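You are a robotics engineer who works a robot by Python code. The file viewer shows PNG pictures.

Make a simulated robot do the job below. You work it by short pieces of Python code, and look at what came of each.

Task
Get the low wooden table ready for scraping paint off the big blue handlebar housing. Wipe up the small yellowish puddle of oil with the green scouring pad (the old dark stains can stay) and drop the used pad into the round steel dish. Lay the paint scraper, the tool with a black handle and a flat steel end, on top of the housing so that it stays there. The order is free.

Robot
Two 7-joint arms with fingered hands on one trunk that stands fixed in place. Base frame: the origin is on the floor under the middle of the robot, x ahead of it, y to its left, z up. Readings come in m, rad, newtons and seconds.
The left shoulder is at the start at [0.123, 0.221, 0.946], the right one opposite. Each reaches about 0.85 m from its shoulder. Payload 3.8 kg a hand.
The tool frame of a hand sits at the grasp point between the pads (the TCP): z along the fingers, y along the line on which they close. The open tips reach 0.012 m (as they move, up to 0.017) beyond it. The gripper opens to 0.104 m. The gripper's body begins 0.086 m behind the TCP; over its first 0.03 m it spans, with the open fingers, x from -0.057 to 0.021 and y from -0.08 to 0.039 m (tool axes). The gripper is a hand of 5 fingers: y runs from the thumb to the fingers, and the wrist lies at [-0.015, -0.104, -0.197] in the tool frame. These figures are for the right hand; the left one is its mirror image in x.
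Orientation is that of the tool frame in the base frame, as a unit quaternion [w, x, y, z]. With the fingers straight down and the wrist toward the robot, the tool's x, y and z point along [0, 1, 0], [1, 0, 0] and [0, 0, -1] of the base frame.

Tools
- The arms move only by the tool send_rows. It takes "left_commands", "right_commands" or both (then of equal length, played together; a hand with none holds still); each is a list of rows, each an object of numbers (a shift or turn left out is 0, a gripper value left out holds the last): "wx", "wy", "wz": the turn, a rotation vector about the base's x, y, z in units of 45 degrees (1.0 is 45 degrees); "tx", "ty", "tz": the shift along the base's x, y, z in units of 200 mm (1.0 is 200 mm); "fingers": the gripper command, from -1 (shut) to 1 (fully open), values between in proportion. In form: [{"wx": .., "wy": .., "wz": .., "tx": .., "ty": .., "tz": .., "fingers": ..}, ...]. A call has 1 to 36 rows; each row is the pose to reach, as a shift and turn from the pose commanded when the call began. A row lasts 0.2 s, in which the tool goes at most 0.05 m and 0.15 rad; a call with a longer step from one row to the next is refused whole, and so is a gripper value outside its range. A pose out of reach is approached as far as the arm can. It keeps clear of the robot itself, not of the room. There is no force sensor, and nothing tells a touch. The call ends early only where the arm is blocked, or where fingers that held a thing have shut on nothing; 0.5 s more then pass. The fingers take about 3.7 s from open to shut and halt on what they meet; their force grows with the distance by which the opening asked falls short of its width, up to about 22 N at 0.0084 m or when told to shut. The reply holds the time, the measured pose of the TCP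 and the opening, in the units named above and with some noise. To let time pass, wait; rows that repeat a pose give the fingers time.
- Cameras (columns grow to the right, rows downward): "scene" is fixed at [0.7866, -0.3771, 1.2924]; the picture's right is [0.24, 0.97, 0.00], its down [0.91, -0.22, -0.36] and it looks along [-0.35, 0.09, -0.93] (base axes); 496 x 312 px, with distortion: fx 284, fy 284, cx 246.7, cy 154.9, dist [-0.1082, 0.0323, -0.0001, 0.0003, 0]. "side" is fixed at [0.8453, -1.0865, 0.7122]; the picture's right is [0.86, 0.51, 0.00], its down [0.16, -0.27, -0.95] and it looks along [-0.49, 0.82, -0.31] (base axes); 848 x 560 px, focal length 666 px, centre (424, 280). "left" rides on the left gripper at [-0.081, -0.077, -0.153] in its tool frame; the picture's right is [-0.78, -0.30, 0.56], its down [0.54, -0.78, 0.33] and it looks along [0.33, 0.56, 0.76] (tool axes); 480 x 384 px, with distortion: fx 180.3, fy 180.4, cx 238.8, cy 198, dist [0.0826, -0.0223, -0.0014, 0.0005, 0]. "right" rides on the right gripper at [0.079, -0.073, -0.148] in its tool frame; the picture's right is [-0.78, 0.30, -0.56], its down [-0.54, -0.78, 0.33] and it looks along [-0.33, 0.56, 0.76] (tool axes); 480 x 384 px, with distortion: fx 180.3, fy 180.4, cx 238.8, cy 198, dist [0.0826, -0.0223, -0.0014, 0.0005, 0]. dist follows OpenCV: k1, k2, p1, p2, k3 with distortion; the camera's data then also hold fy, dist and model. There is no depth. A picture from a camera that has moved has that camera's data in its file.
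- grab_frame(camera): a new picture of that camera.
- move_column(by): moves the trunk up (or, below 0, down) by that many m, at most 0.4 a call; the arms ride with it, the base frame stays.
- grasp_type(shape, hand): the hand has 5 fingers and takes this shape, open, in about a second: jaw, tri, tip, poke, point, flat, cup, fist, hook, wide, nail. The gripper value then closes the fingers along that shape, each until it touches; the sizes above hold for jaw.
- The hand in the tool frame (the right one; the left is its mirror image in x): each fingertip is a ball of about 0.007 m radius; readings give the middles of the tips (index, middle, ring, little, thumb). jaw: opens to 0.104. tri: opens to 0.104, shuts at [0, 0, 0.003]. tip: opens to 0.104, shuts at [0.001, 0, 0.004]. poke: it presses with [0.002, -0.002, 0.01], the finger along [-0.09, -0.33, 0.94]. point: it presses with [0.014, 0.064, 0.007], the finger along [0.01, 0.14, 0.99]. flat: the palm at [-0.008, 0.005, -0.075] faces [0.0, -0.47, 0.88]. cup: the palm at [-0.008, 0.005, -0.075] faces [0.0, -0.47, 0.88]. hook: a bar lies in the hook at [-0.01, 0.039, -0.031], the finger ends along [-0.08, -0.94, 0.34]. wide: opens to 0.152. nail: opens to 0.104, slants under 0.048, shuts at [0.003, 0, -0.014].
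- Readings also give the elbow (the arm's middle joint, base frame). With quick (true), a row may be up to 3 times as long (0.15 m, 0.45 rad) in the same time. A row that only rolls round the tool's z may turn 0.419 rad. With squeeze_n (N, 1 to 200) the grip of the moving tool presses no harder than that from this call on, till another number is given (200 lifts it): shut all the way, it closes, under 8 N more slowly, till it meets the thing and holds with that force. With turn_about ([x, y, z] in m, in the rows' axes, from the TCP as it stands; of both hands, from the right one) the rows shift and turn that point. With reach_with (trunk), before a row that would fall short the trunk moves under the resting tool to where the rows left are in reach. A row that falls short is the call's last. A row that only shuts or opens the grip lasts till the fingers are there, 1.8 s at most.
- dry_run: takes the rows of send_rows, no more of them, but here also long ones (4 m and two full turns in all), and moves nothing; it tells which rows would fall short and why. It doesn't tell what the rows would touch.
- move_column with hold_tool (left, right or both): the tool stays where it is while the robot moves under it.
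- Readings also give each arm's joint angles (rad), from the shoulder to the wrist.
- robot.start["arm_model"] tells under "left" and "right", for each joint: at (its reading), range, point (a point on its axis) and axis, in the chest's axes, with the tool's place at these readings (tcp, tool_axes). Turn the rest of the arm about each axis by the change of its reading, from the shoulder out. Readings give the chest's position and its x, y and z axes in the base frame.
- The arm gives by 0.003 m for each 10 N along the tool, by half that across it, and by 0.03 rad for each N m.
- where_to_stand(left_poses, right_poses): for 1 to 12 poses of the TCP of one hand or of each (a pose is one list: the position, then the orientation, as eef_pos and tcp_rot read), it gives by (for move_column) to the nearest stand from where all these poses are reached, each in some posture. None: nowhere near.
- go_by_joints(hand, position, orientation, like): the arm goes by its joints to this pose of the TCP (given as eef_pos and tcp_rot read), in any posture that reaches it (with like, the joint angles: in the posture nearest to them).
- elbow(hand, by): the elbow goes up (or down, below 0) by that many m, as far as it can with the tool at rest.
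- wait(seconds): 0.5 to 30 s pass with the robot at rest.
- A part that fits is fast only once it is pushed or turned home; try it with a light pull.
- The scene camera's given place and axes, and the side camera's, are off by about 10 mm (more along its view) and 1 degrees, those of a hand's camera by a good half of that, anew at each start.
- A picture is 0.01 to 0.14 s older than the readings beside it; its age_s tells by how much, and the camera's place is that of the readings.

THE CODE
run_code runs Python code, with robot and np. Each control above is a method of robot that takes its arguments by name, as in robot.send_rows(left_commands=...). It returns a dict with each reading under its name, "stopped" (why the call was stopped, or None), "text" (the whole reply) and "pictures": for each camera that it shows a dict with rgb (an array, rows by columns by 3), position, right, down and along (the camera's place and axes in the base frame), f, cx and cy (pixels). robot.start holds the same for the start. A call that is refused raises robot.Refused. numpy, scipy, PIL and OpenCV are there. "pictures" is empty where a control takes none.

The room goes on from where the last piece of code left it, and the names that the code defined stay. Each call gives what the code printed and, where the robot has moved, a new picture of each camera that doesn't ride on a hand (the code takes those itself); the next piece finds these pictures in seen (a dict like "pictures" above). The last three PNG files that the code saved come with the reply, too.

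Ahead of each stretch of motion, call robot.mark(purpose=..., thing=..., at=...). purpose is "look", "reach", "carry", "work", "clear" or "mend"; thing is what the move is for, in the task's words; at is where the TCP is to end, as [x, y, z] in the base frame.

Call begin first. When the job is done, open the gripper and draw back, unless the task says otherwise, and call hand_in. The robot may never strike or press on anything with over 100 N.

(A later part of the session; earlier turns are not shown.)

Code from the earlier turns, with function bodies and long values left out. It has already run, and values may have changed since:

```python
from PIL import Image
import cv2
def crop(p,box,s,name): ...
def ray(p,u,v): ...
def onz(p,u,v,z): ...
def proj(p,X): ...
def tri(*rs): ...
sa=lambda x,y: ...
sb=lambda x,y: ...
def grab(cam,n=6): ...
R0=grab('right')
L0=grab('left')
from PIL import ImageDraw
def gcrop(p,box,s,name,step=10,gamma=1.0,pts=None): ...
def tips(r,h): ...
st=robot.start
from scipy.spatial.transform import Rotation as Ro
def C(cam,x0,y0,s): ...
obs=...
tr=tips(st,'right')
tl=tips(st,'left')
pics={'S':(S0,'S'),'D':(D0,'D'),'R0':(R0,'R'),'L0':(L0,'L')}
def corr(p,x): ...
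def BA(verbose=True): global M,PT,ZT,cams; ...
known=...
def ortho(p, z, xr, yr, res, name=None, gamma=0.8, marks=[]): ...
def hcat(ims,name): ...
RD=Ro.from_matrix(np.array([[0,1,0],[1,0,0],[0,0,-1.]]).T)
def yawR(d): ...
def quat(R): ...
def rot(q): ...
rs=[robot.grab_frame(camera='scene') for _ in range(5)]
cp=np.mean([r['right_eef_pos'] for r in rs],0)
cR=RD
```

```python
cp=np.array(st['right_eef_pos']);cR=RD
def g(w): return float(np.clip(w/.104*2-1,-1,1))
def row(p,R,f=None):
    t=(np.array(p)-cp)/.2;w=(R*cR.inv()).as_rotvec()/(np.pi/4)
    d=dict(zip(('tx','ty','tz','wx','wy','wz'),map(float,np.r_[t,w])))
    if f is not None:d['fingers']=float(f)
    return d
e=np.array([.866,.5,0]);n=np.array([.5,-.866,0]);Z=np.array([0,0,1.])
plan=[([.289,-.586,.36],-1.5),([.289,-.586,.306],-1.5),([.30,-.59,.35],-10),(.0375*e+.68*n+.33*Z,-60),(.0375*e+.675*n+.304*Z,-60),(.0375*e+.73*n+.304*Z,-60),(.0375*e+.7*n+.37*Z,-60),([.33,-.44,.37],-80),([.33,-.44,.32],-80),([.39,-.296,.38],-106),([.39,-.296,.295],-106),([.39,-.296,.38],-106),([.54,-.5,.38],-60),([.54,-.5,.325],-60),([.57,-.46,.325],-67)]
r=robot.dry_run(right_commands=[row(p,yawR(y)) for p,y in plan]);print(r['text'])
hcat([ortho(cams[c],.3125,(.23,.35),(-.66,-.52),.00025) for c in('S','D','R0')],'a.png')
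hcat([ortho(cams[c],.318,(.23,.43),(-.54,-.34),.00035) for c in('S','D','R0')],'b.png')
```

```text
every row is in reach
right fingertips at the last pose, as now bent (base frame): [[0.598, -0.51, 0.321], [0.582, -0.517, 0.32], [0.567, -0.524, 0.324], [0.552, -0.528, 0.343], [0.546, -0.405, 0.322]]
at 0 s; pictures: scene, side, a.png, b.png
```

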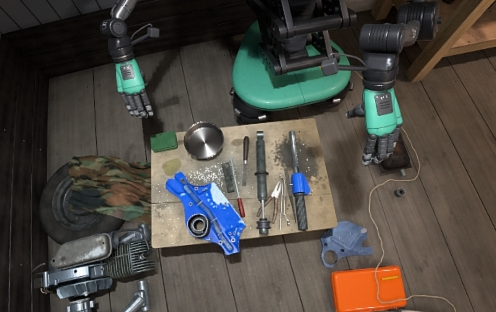

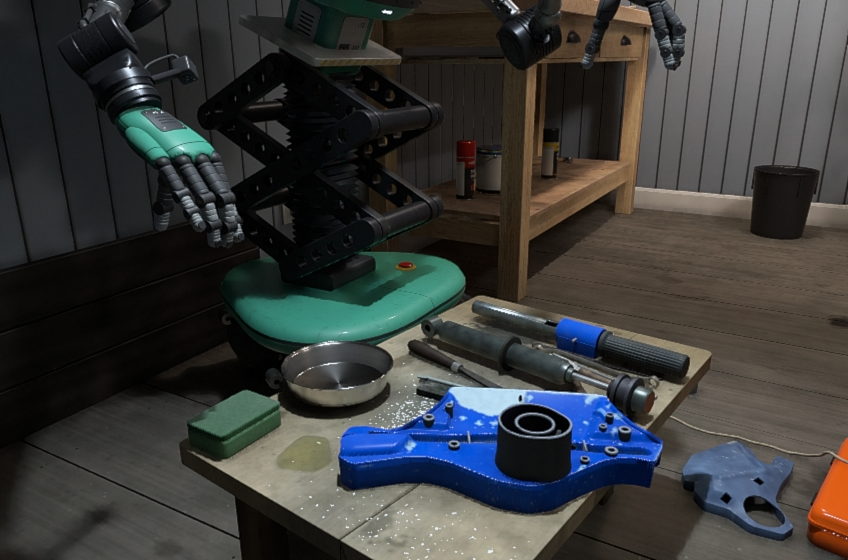

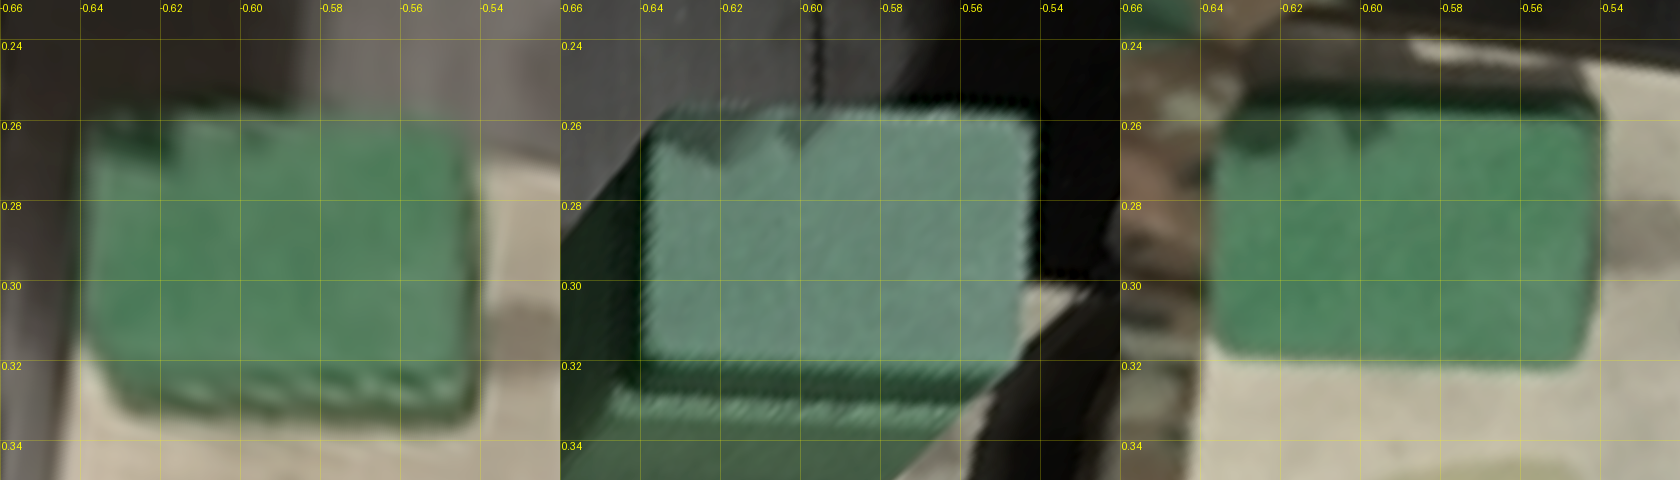

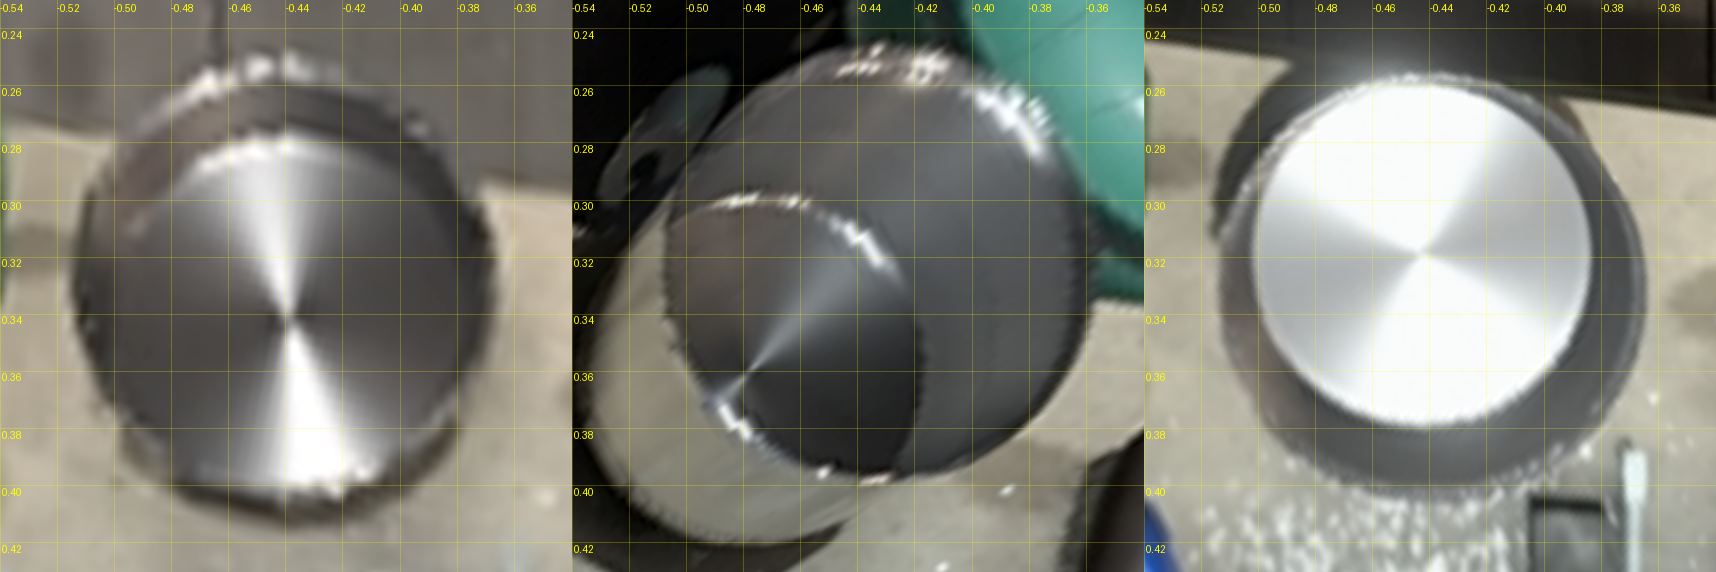

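```python
from scipy.interpolate import PchipInterpolator
cyaw=0.;cf=1.
def path(wps,v=.16,w=.55,ease=True):
    # wps: (pos,yaw,fingers); a smooth curve through them
    Q=np.array([np.r_[cp,cyaw,cf]]+[np.r_[p,y,f] for p,y,f in wps])
    dt=np.maximum(np.linalg.norm(np.diff(Q[:,:3],axis=0),axis=1)/v,np.abs(np.radians(np.diff(Q[:,3])))/w)
    T=np.r_[0,np.cumsum(np.maximum(dt,.05))];F=PchipInterpolator(T,Q)
    N=int(np.ceil(T[-1]/.2))+2
    while True:
        k=np.ones(N)
        if ease:
            k[0]=.5;k[-1]=.3
            if N>3:k[-2]=.65
        q=F(np.cumsum(k)/k.sum()*T[-1]);a=np.r_[Q[:1],q]
        if np.linalg.norm(np.diff(a[:,:3],axis=0),axis=1).max()<.048 and np.abs(np.radians(np.diff(a[:,3]))).max()<.145:return q
        N+=1
def show(r):
    print(r['stopped'],'t',r['time_s'],'pos',r['right_eef_pos'],'cmd',cp,'roterr',(rot(r['right_tcp_rot'])*cR.inv()).as_rotvec(),'w',r['right_gripper_width']);print(r['right_fingertips'],r['right_joint angles'],r['chest position'])
def play(q,**kw):
    global cp,cR,cyaw,cf,last
    last=robot.send_rows(right_commands=[row(a[:3],yawR(a[3]),np.clip(a[4],-1,1)) for a in q],**kw)
    cp=np.array(q[-1][:3]);cyaw=q[-1][3];cR=yawR(cyaw);cf=q[-1][4];show(last);return last
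tgt=[.2893,-.586,.306]
robot.mark(purpose='reach',thing='green scouring pad',at=tgt)
play(path([([.2885,-.586,.37],-1.5,g(.09)),(tgt,-1.5,g(.088))]))
R1=grab('right');D1=grab('side');S1=grab('scene')
gcrop(R1,(0,0,480,384),3,'a.png',step=20,gamma=.8)
gcrop(D1,(150,330,400,500),5,'b.png',gamma=.7,pts=proj(cams['D'],tips(last,'right')))
```

```text
None t 2.5 pos [0.2884, -0.5844, 0.3062] cmd [ 0.2893 -0.586   0.306 ] roterr [ 0.0014 -0.0014  0.0007] w 0.0873
[[0.0056, 0.0507, 0.004], [-0.0108, 0.0509, 0.004], [-0.0267, 0.0522, 0.0], [-0.0425, 0.05, -0.0161], [0.0003, -0.0525, 0.003]] [0.024, 0.492, 0.59, 0.904, 1.58, -0.733, -1.489] [0.0867, 0.0006, 0.9613]
at 2 s; pictures: scene, side, a.png, b.png
```

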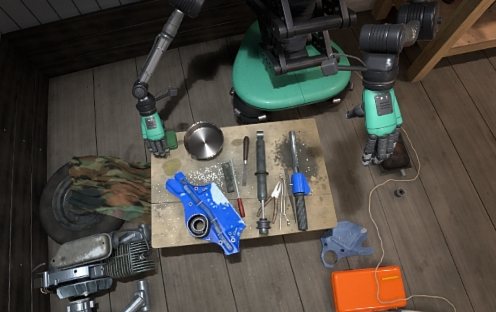

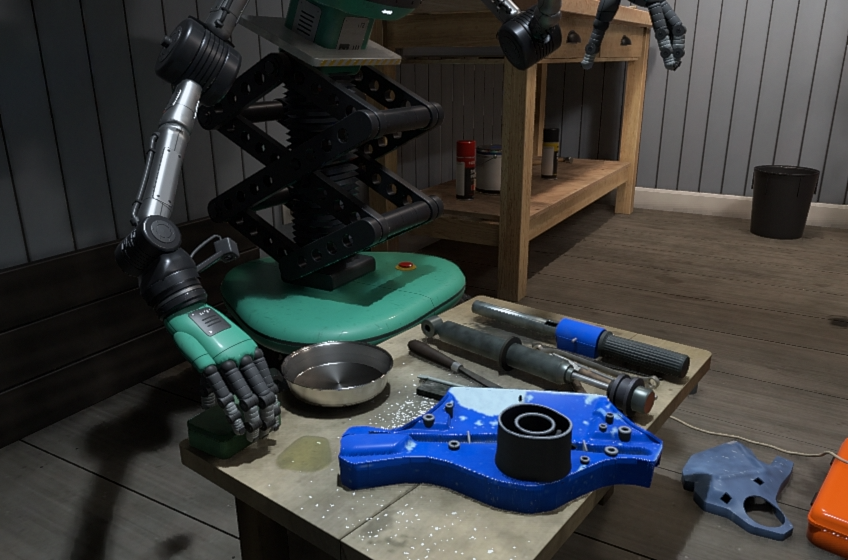

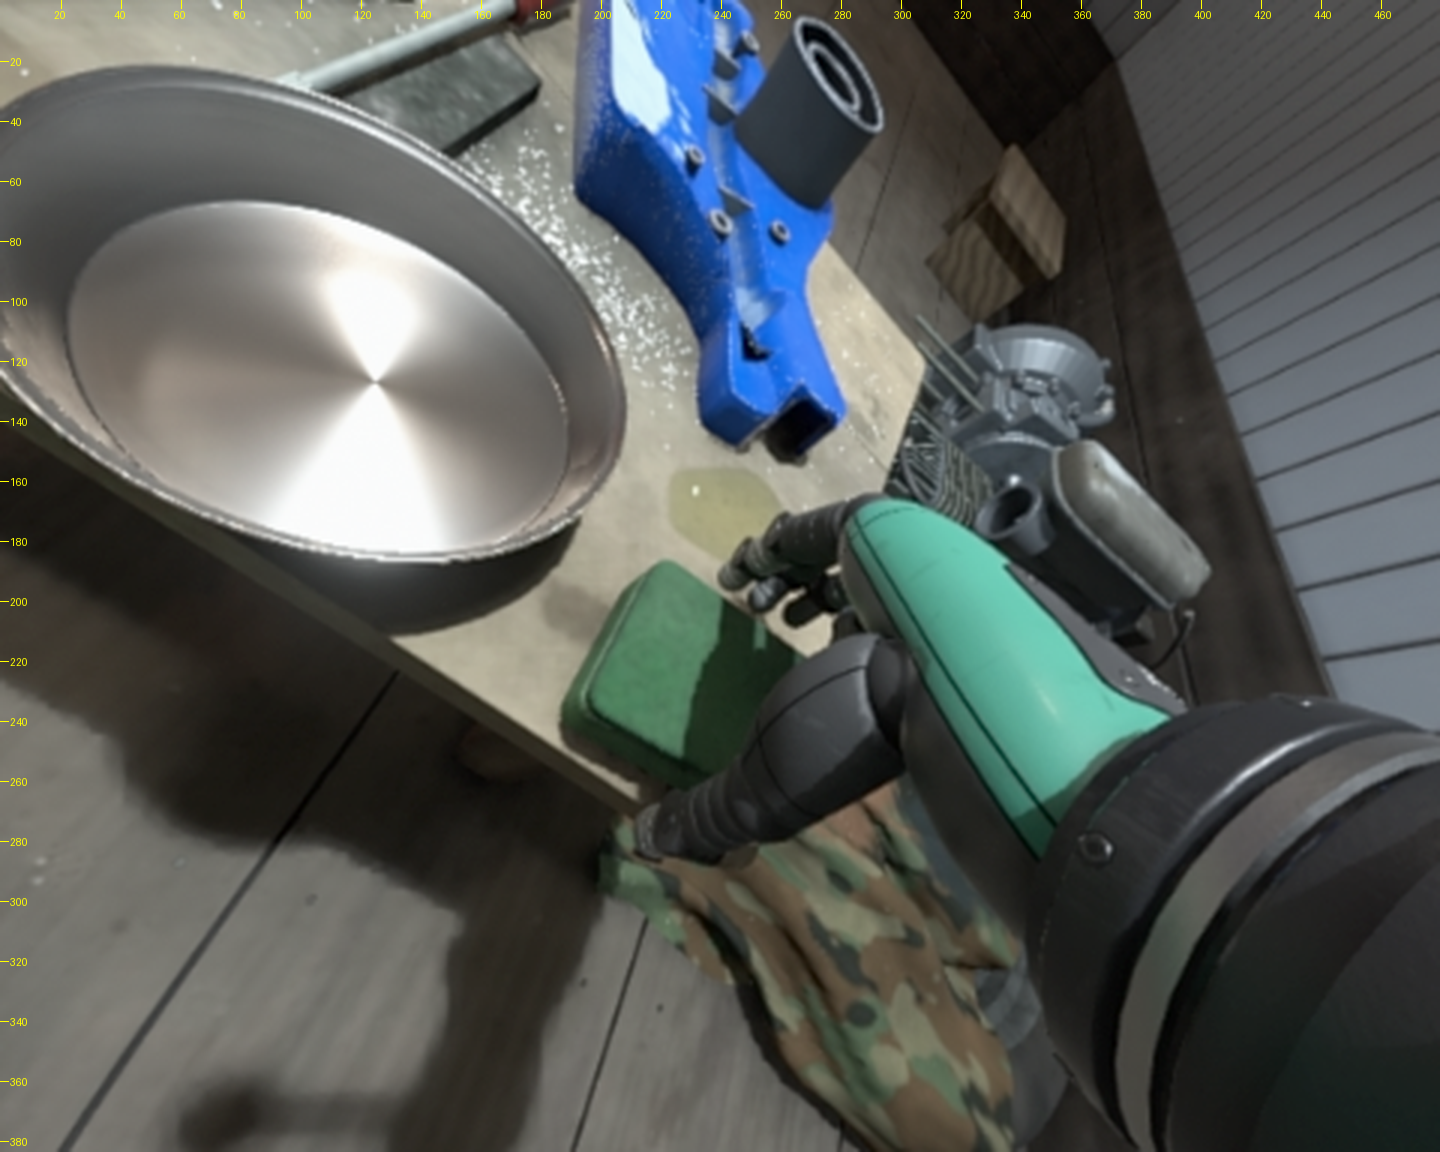

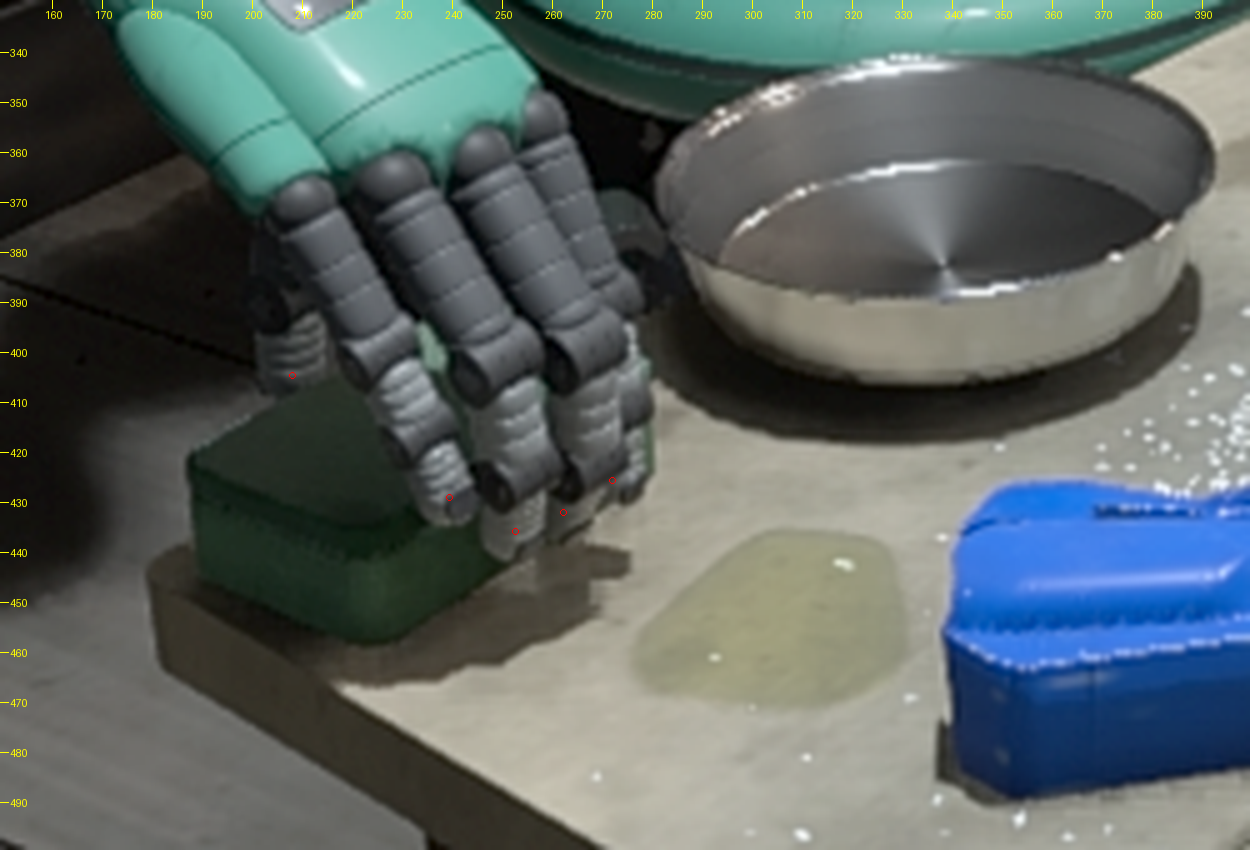

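```python
pics['R1']=(R1,'R');Q_=C('R1',0,0,3)
obs['dish'].append(Q_(376,382));obs['T_pf'].append(Q_(695,490));obs['boss3'].append(Q_(780,231));obs['boss4'].append(Q_(721,221));obs['boss5'].append(Q_(696,157));obs['ring'].append(Q_(836,74))
BA(False);print({k:PT[k] for k in('dish','T_pf','boss3','ferrule')})
tgt=np.array([.2897,-.586,.302])
robot.mark(purpose='reach',thing='green scouring pad',at=list(tgt))
play([np.r_[tgt,-1.5,g(w)] for w in(.083,.077,.048)])
R2=grab('right');D2=grab('side')
gcrop(R2,(140,130,320,310),5,'a.png',step=20,gamma=.7)
gcrop(D2,(150,330,400,500),5,'b.png',gamma=.7,pts=proj(cams['D'],tips(last,'right')))
```

```text
{'S': array([-0.002 , -0.0009,  0.01  , -0.0123, -0.0055,  0.0053]), 'D': array([-0.0023, -0.0004,  0.0035, -0.0033,  0.0077,  0.0089]), 'R': array([ 0.0018,  0.0017, -0.021 , -0.0026, -0.0025, -0.0066]), 'L': array([ 0.0017, -0.0033,  0.0043, -0.0006,  0.0062,  0.0008])} 0.28077364551094003 [0.0011 0.0009 0.0009 0.0011]
{'dish': array([ 0.3291, -0.4388,  0.2918]), 'T_pf': array([ 0.3863, -0.555 ,  0.2809]), 'boss3': array([ 0.5525, -0.5286,  0.3168]), 'ferrule': array([ 0.4419, -0.3101,  0.2902])}
None t 4.8 pos [0.2892, -0.5857, 0.302] cmd [ 0.2897 -0.586   0.302 ] roterr [ 0.0014 -0.0014  0.0007] w 0.0371
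[[0.0058, 0.0246, 0.0037], [-0.0117, 0.0263, 0.0036], [-0.028, 0.0249, 0.0002], [-0.0432, 0.0252, -0.0122], [0.0022, -0.0231, 0.0019]] [0.044, 0.492, 0.59, 0.873, 1.585, -0.733, -1.515] [0.0867, 0.0006, 0.9613]
at 5 s; pictures: scene, side, a.png, b.png
```

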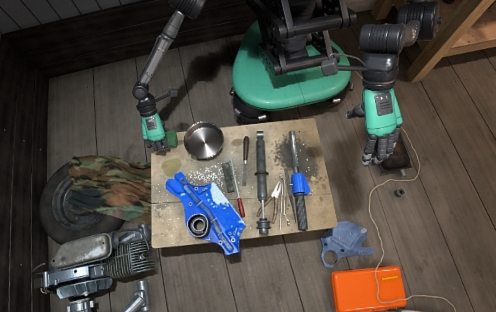

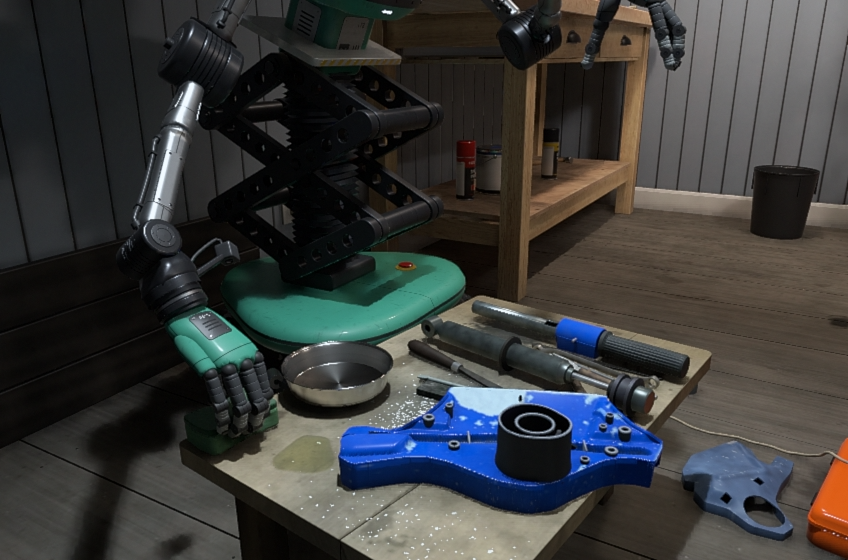

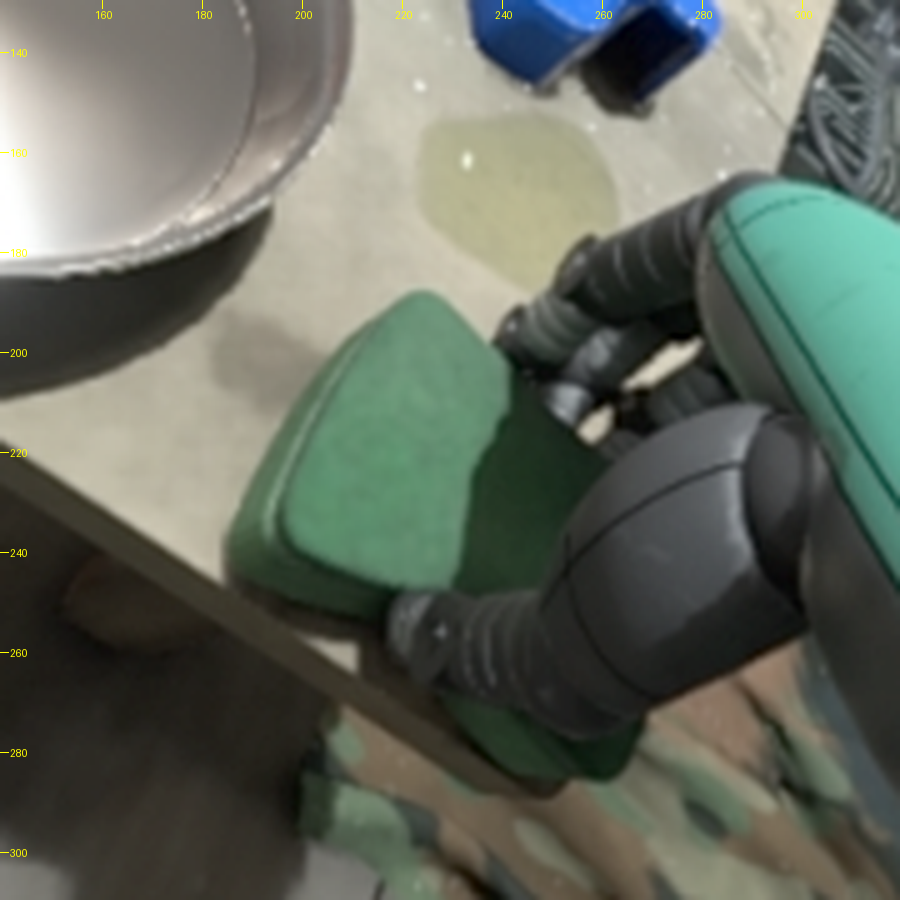

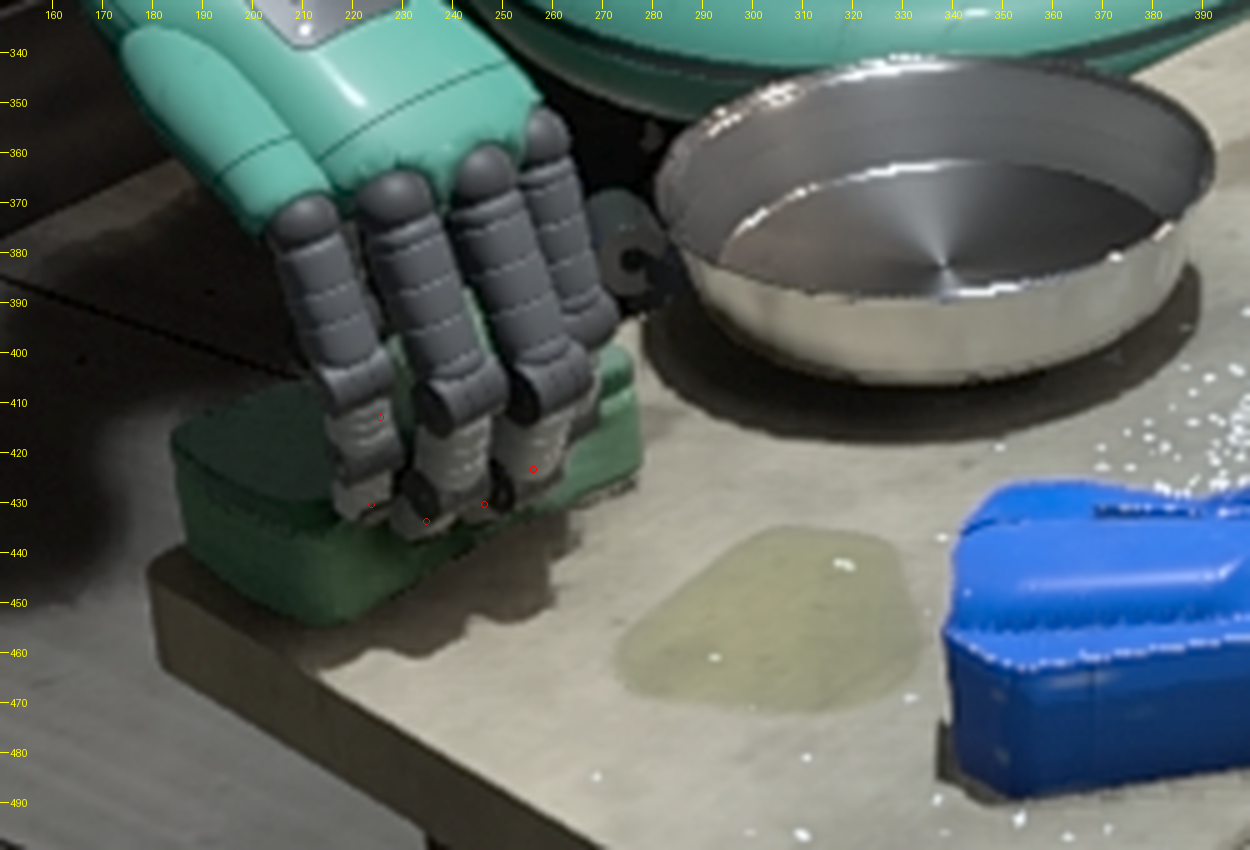

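```python
S2=grab('scene')
cS,cD,cRr=corr(S2,M['S']),corr(D2,M['D']),corr(R2,M['R'])
hcat([ortho(c,ZT,(.22,.52),(-.70,-.47),.0004) for c in(cS,cD,cRr)],'a.png')
hcat([ortho(c,ZT+.033,(.22,.52),(-.70,-.47),.0004,gamma=.6) for c in(cS,cD,cRr)],'b.png')
```

```text
at 5 s; pictures: a.png, b.png
```

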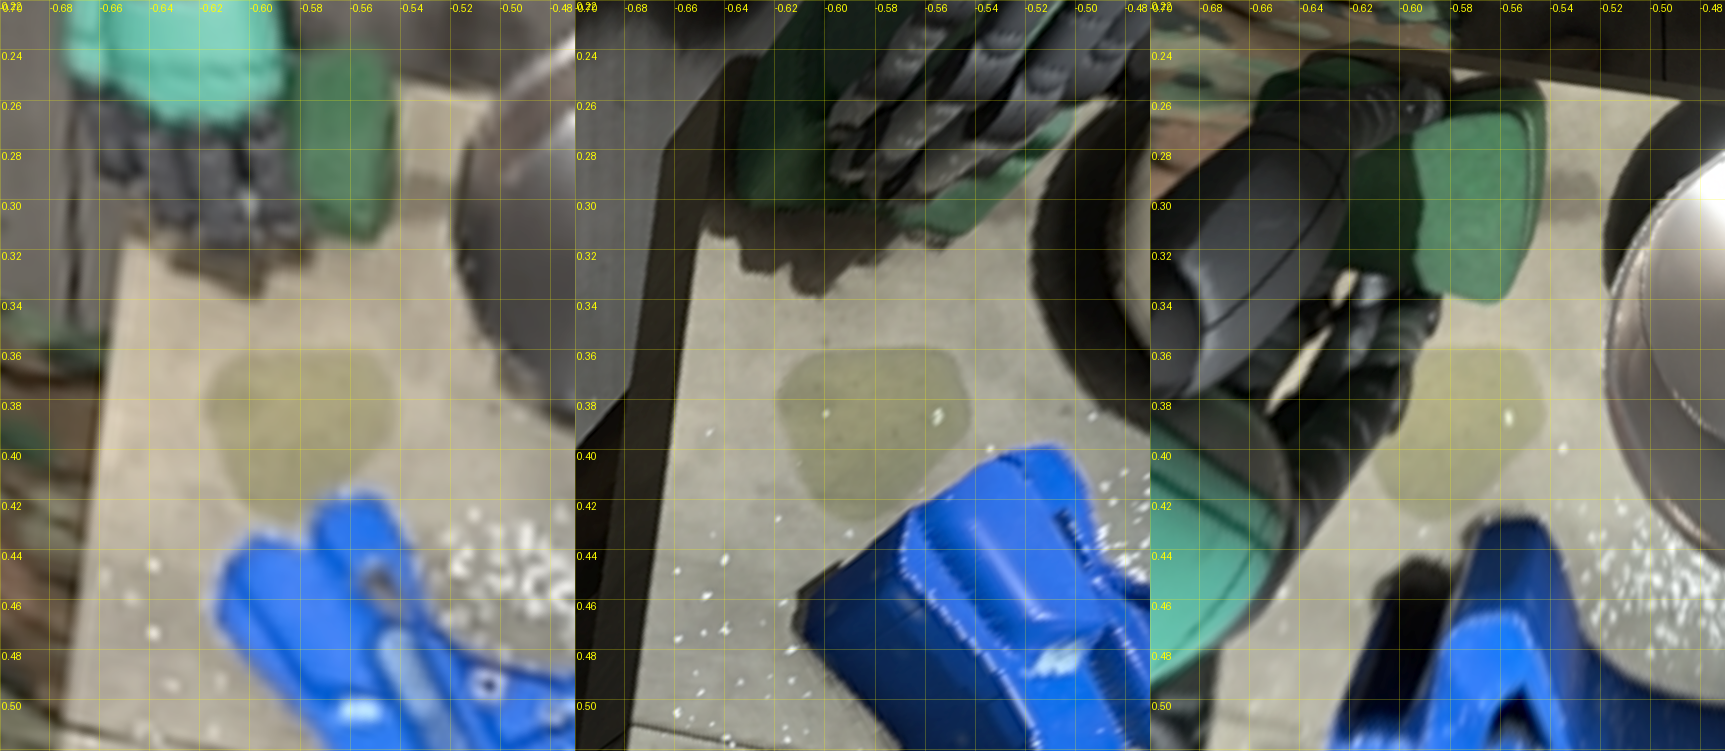

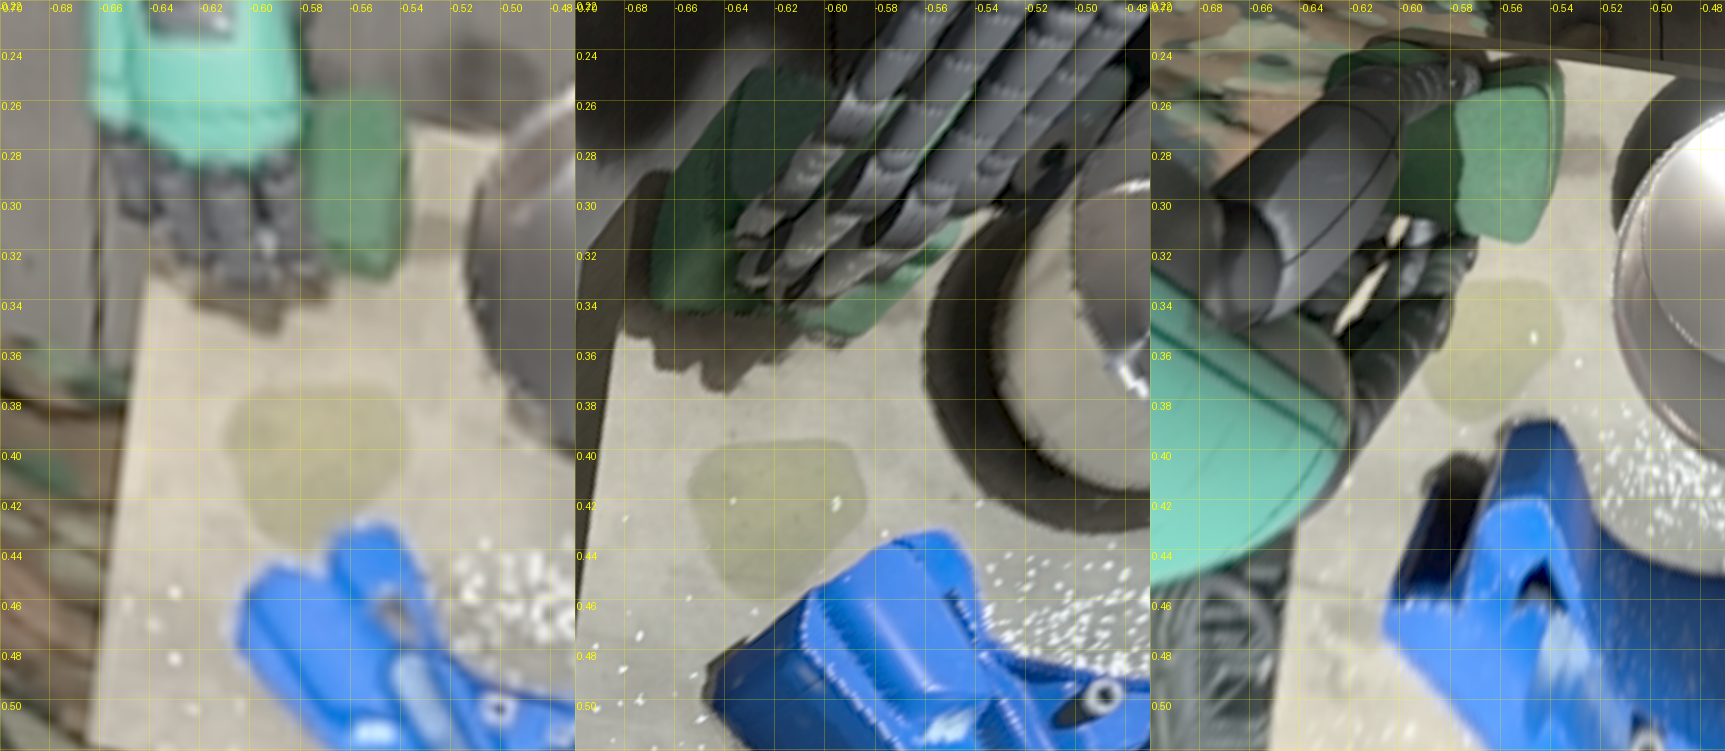

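```python
W=lambda a,b,z:a*e+b*n+z*Z
p0=W(.037,.738,.302)
robot.mark(purpose='carry',thing='green scouring pad to the puddle of oil',at=list(p0))
play(path([(cp+[.008,-.002,.025],-8,cf),(W(.02,.72,.332),-47,cf),(W(.036,.737,.316),-55,cf),(p0,-55,cf)],v=.12))
R3p=grab('right',3);D3=grab('side',3);S3=grab('scene',3)
hcat([ortho(c,ZT,(.28,.52),(-.70,-.47),.0004) for c in(corr(S3,M['S']),corr(D3,M['D']),corr(R3p,M['R']))],'a.png')
gcrop(R3p,(100,110,320,330),5,'b.png',step=20,gamma=.7)
gcrop(D3,(170,350,420,520),5,'c.png',gamma=.7)
```

```text
None t 8.1 pos [0.3997, -0.619, 0.3019] cmd [ 0.401  -0.6206  0.302 ] roterr [0.0038 0.0012 0.0048] w 0.0383
[[0.0063, 0.0275, 0.0053], [-0.0106, 0.025, 0.004], [-0.0279, 0.0213, 0.0012], [-0.043, 0.0211, -0.0125], [0.0012, -0.0343, 0.0037]] [0.429, 0.304, 0.717, 0.876, 0.105, -0.468, 0.208] [0.0868, 0.0008, 0.9611]
at 8 s; pictures: scene, side, a.png, b.png, c.png
```

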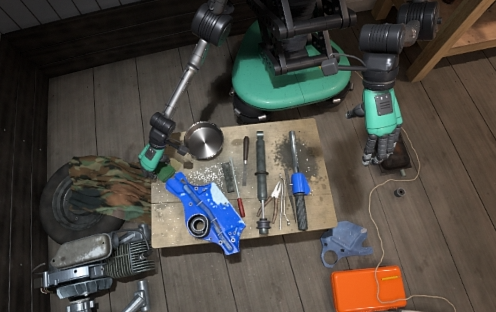

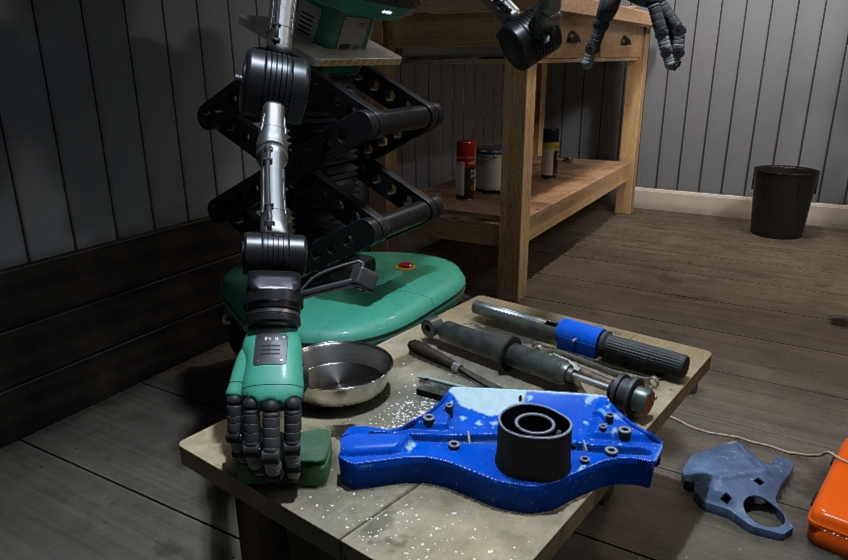

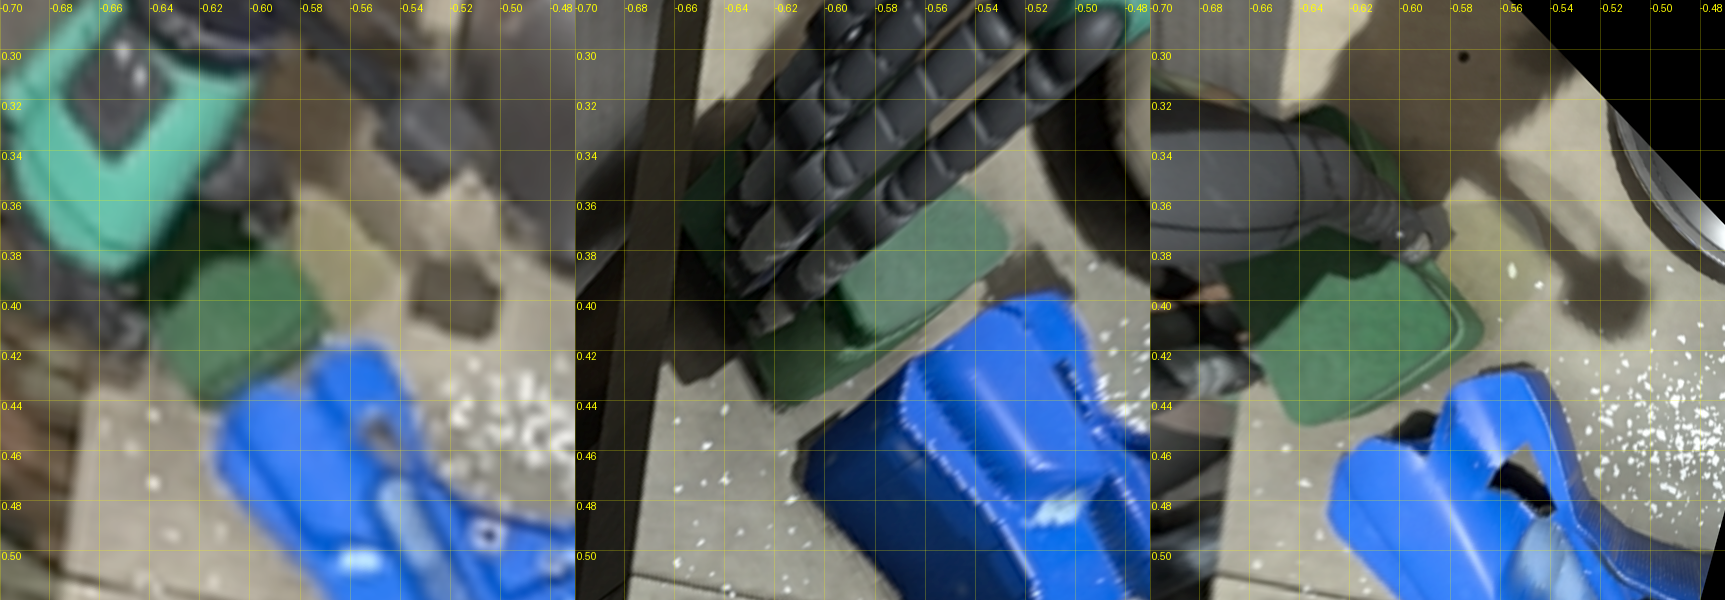

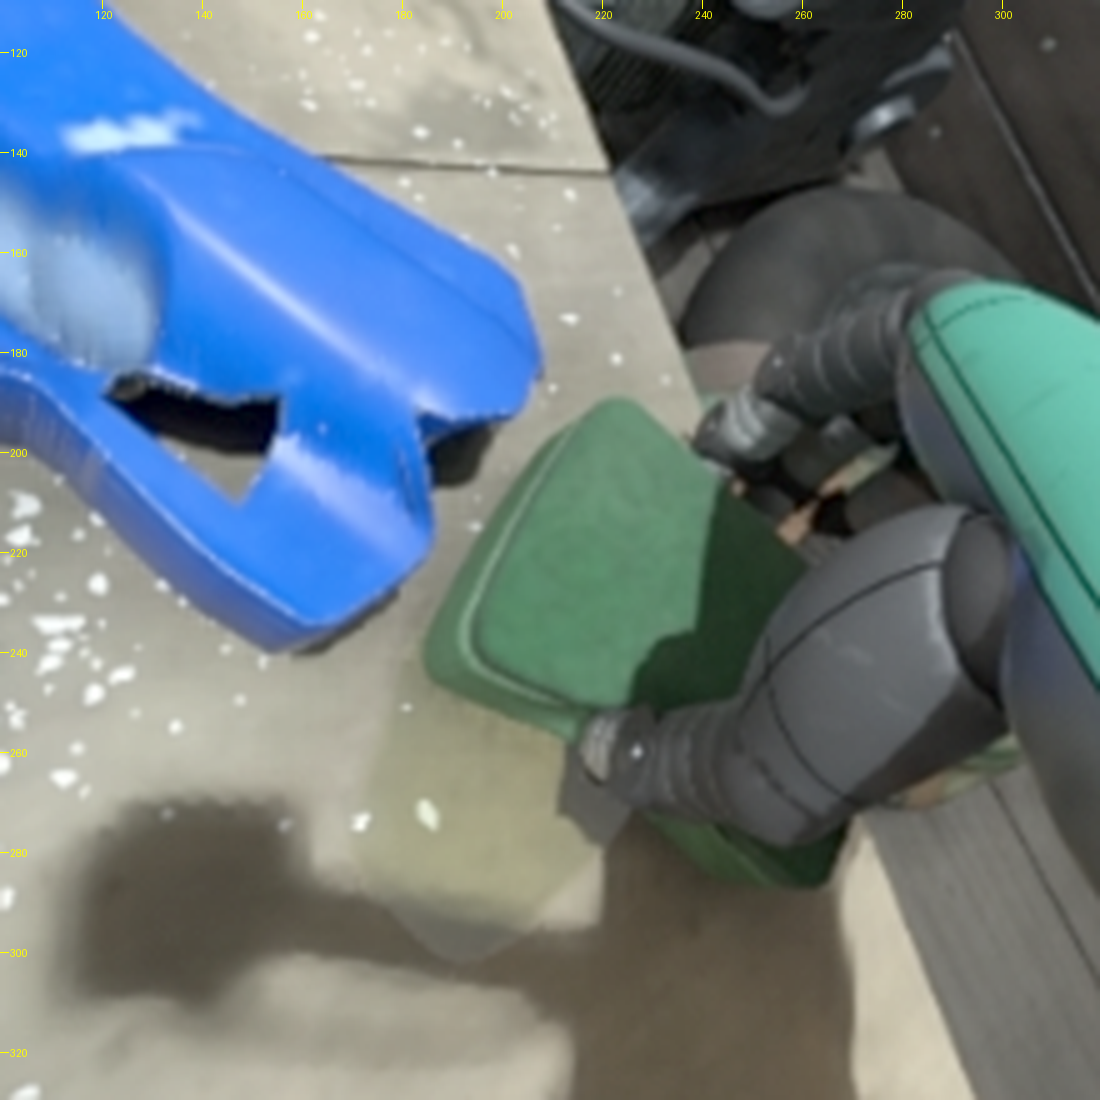

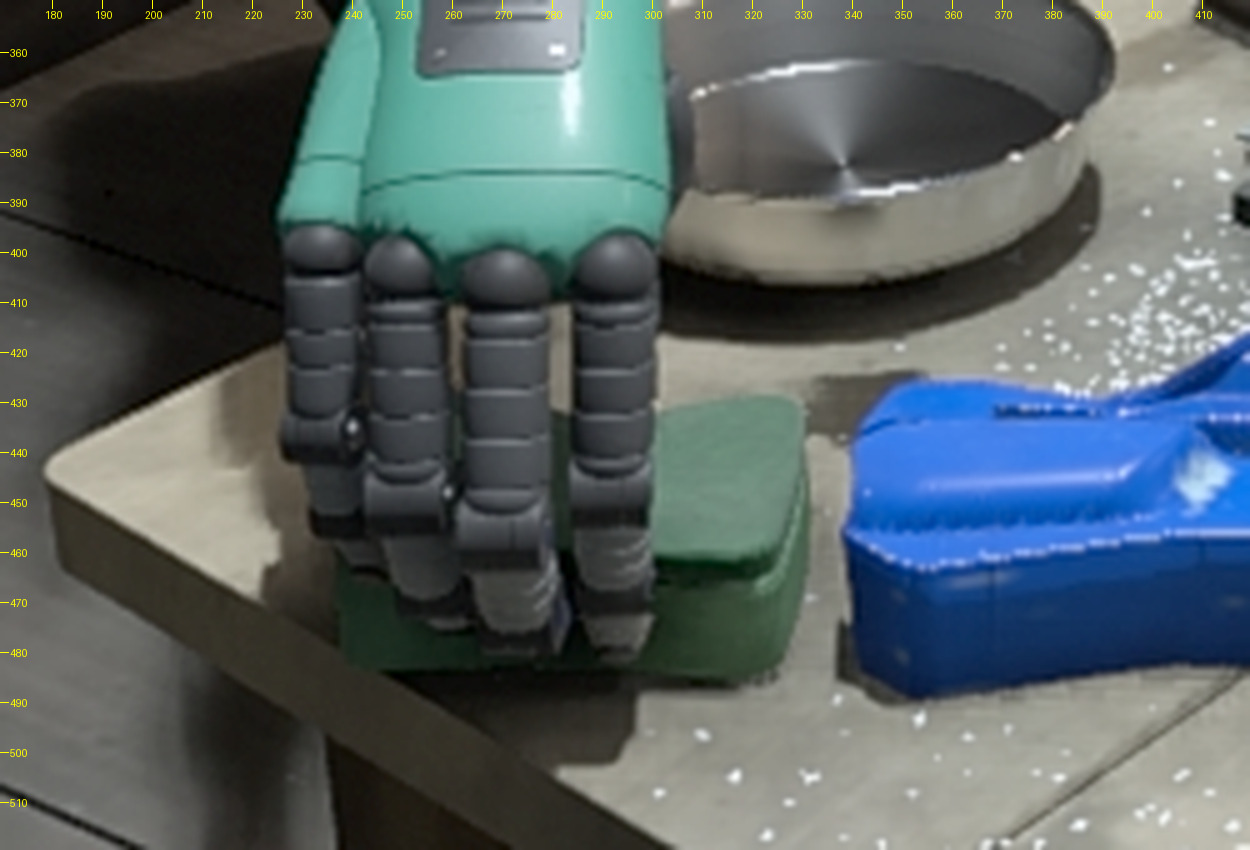

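```python
p1=W(.0405,.678,.298)
robot.mark(purpose='work',thing='wipe up the puddle of oil',at=list(W(.0405,.738,.298)))
play(path([(W(.0405,.733,.298),-55,cf),(p1,-55,cf),(W(.0405,.738,.298),-55,cf)],v=.035))
def look3(box=((.28,.52),(-.70,-.47)),z=None):
    global Rn,Dn,Sn
    Rn=corr(grab('right',4),M['R']);Dn=corr(grab('side',4),M['D']);Sn=corr(grab('scene',4),M['S'])
    hcat([ortho(c,ZT if z is None else z,*box,.0004) for c in(Sn,Dn,Rn)],'a.png')
look3()
gcrop(Rn,(100,110,320,330),5,'b.png',step=20,gamma=.7)
gcrop(Dn,(170,350,420,520),5,'c.png',gamma=.7)
```

```text
None t 12.5 pos [0.4048, -0.6183, 0.2979] cmd [ 0.4041 -0.6189  0.298 ] roterr [0.0013 0.0025 0.0048] w 0.0405
[[0.0055, 0.0259, 0.0039], [-0.011, 0.0238, 0.0042], [-0.0279, 0.0213, 0.0012], [-0.043, 0.0211, -0.0125], [0.0011, -0.0345, 0.0036]] [0.449, 0.309, 0.71, 0.843, 0.089, -0.45, 0.218] [0.0867, 0.0009, 0.961]
at 12 s; pictures: scene, side, a.png, b.png, c.png
```

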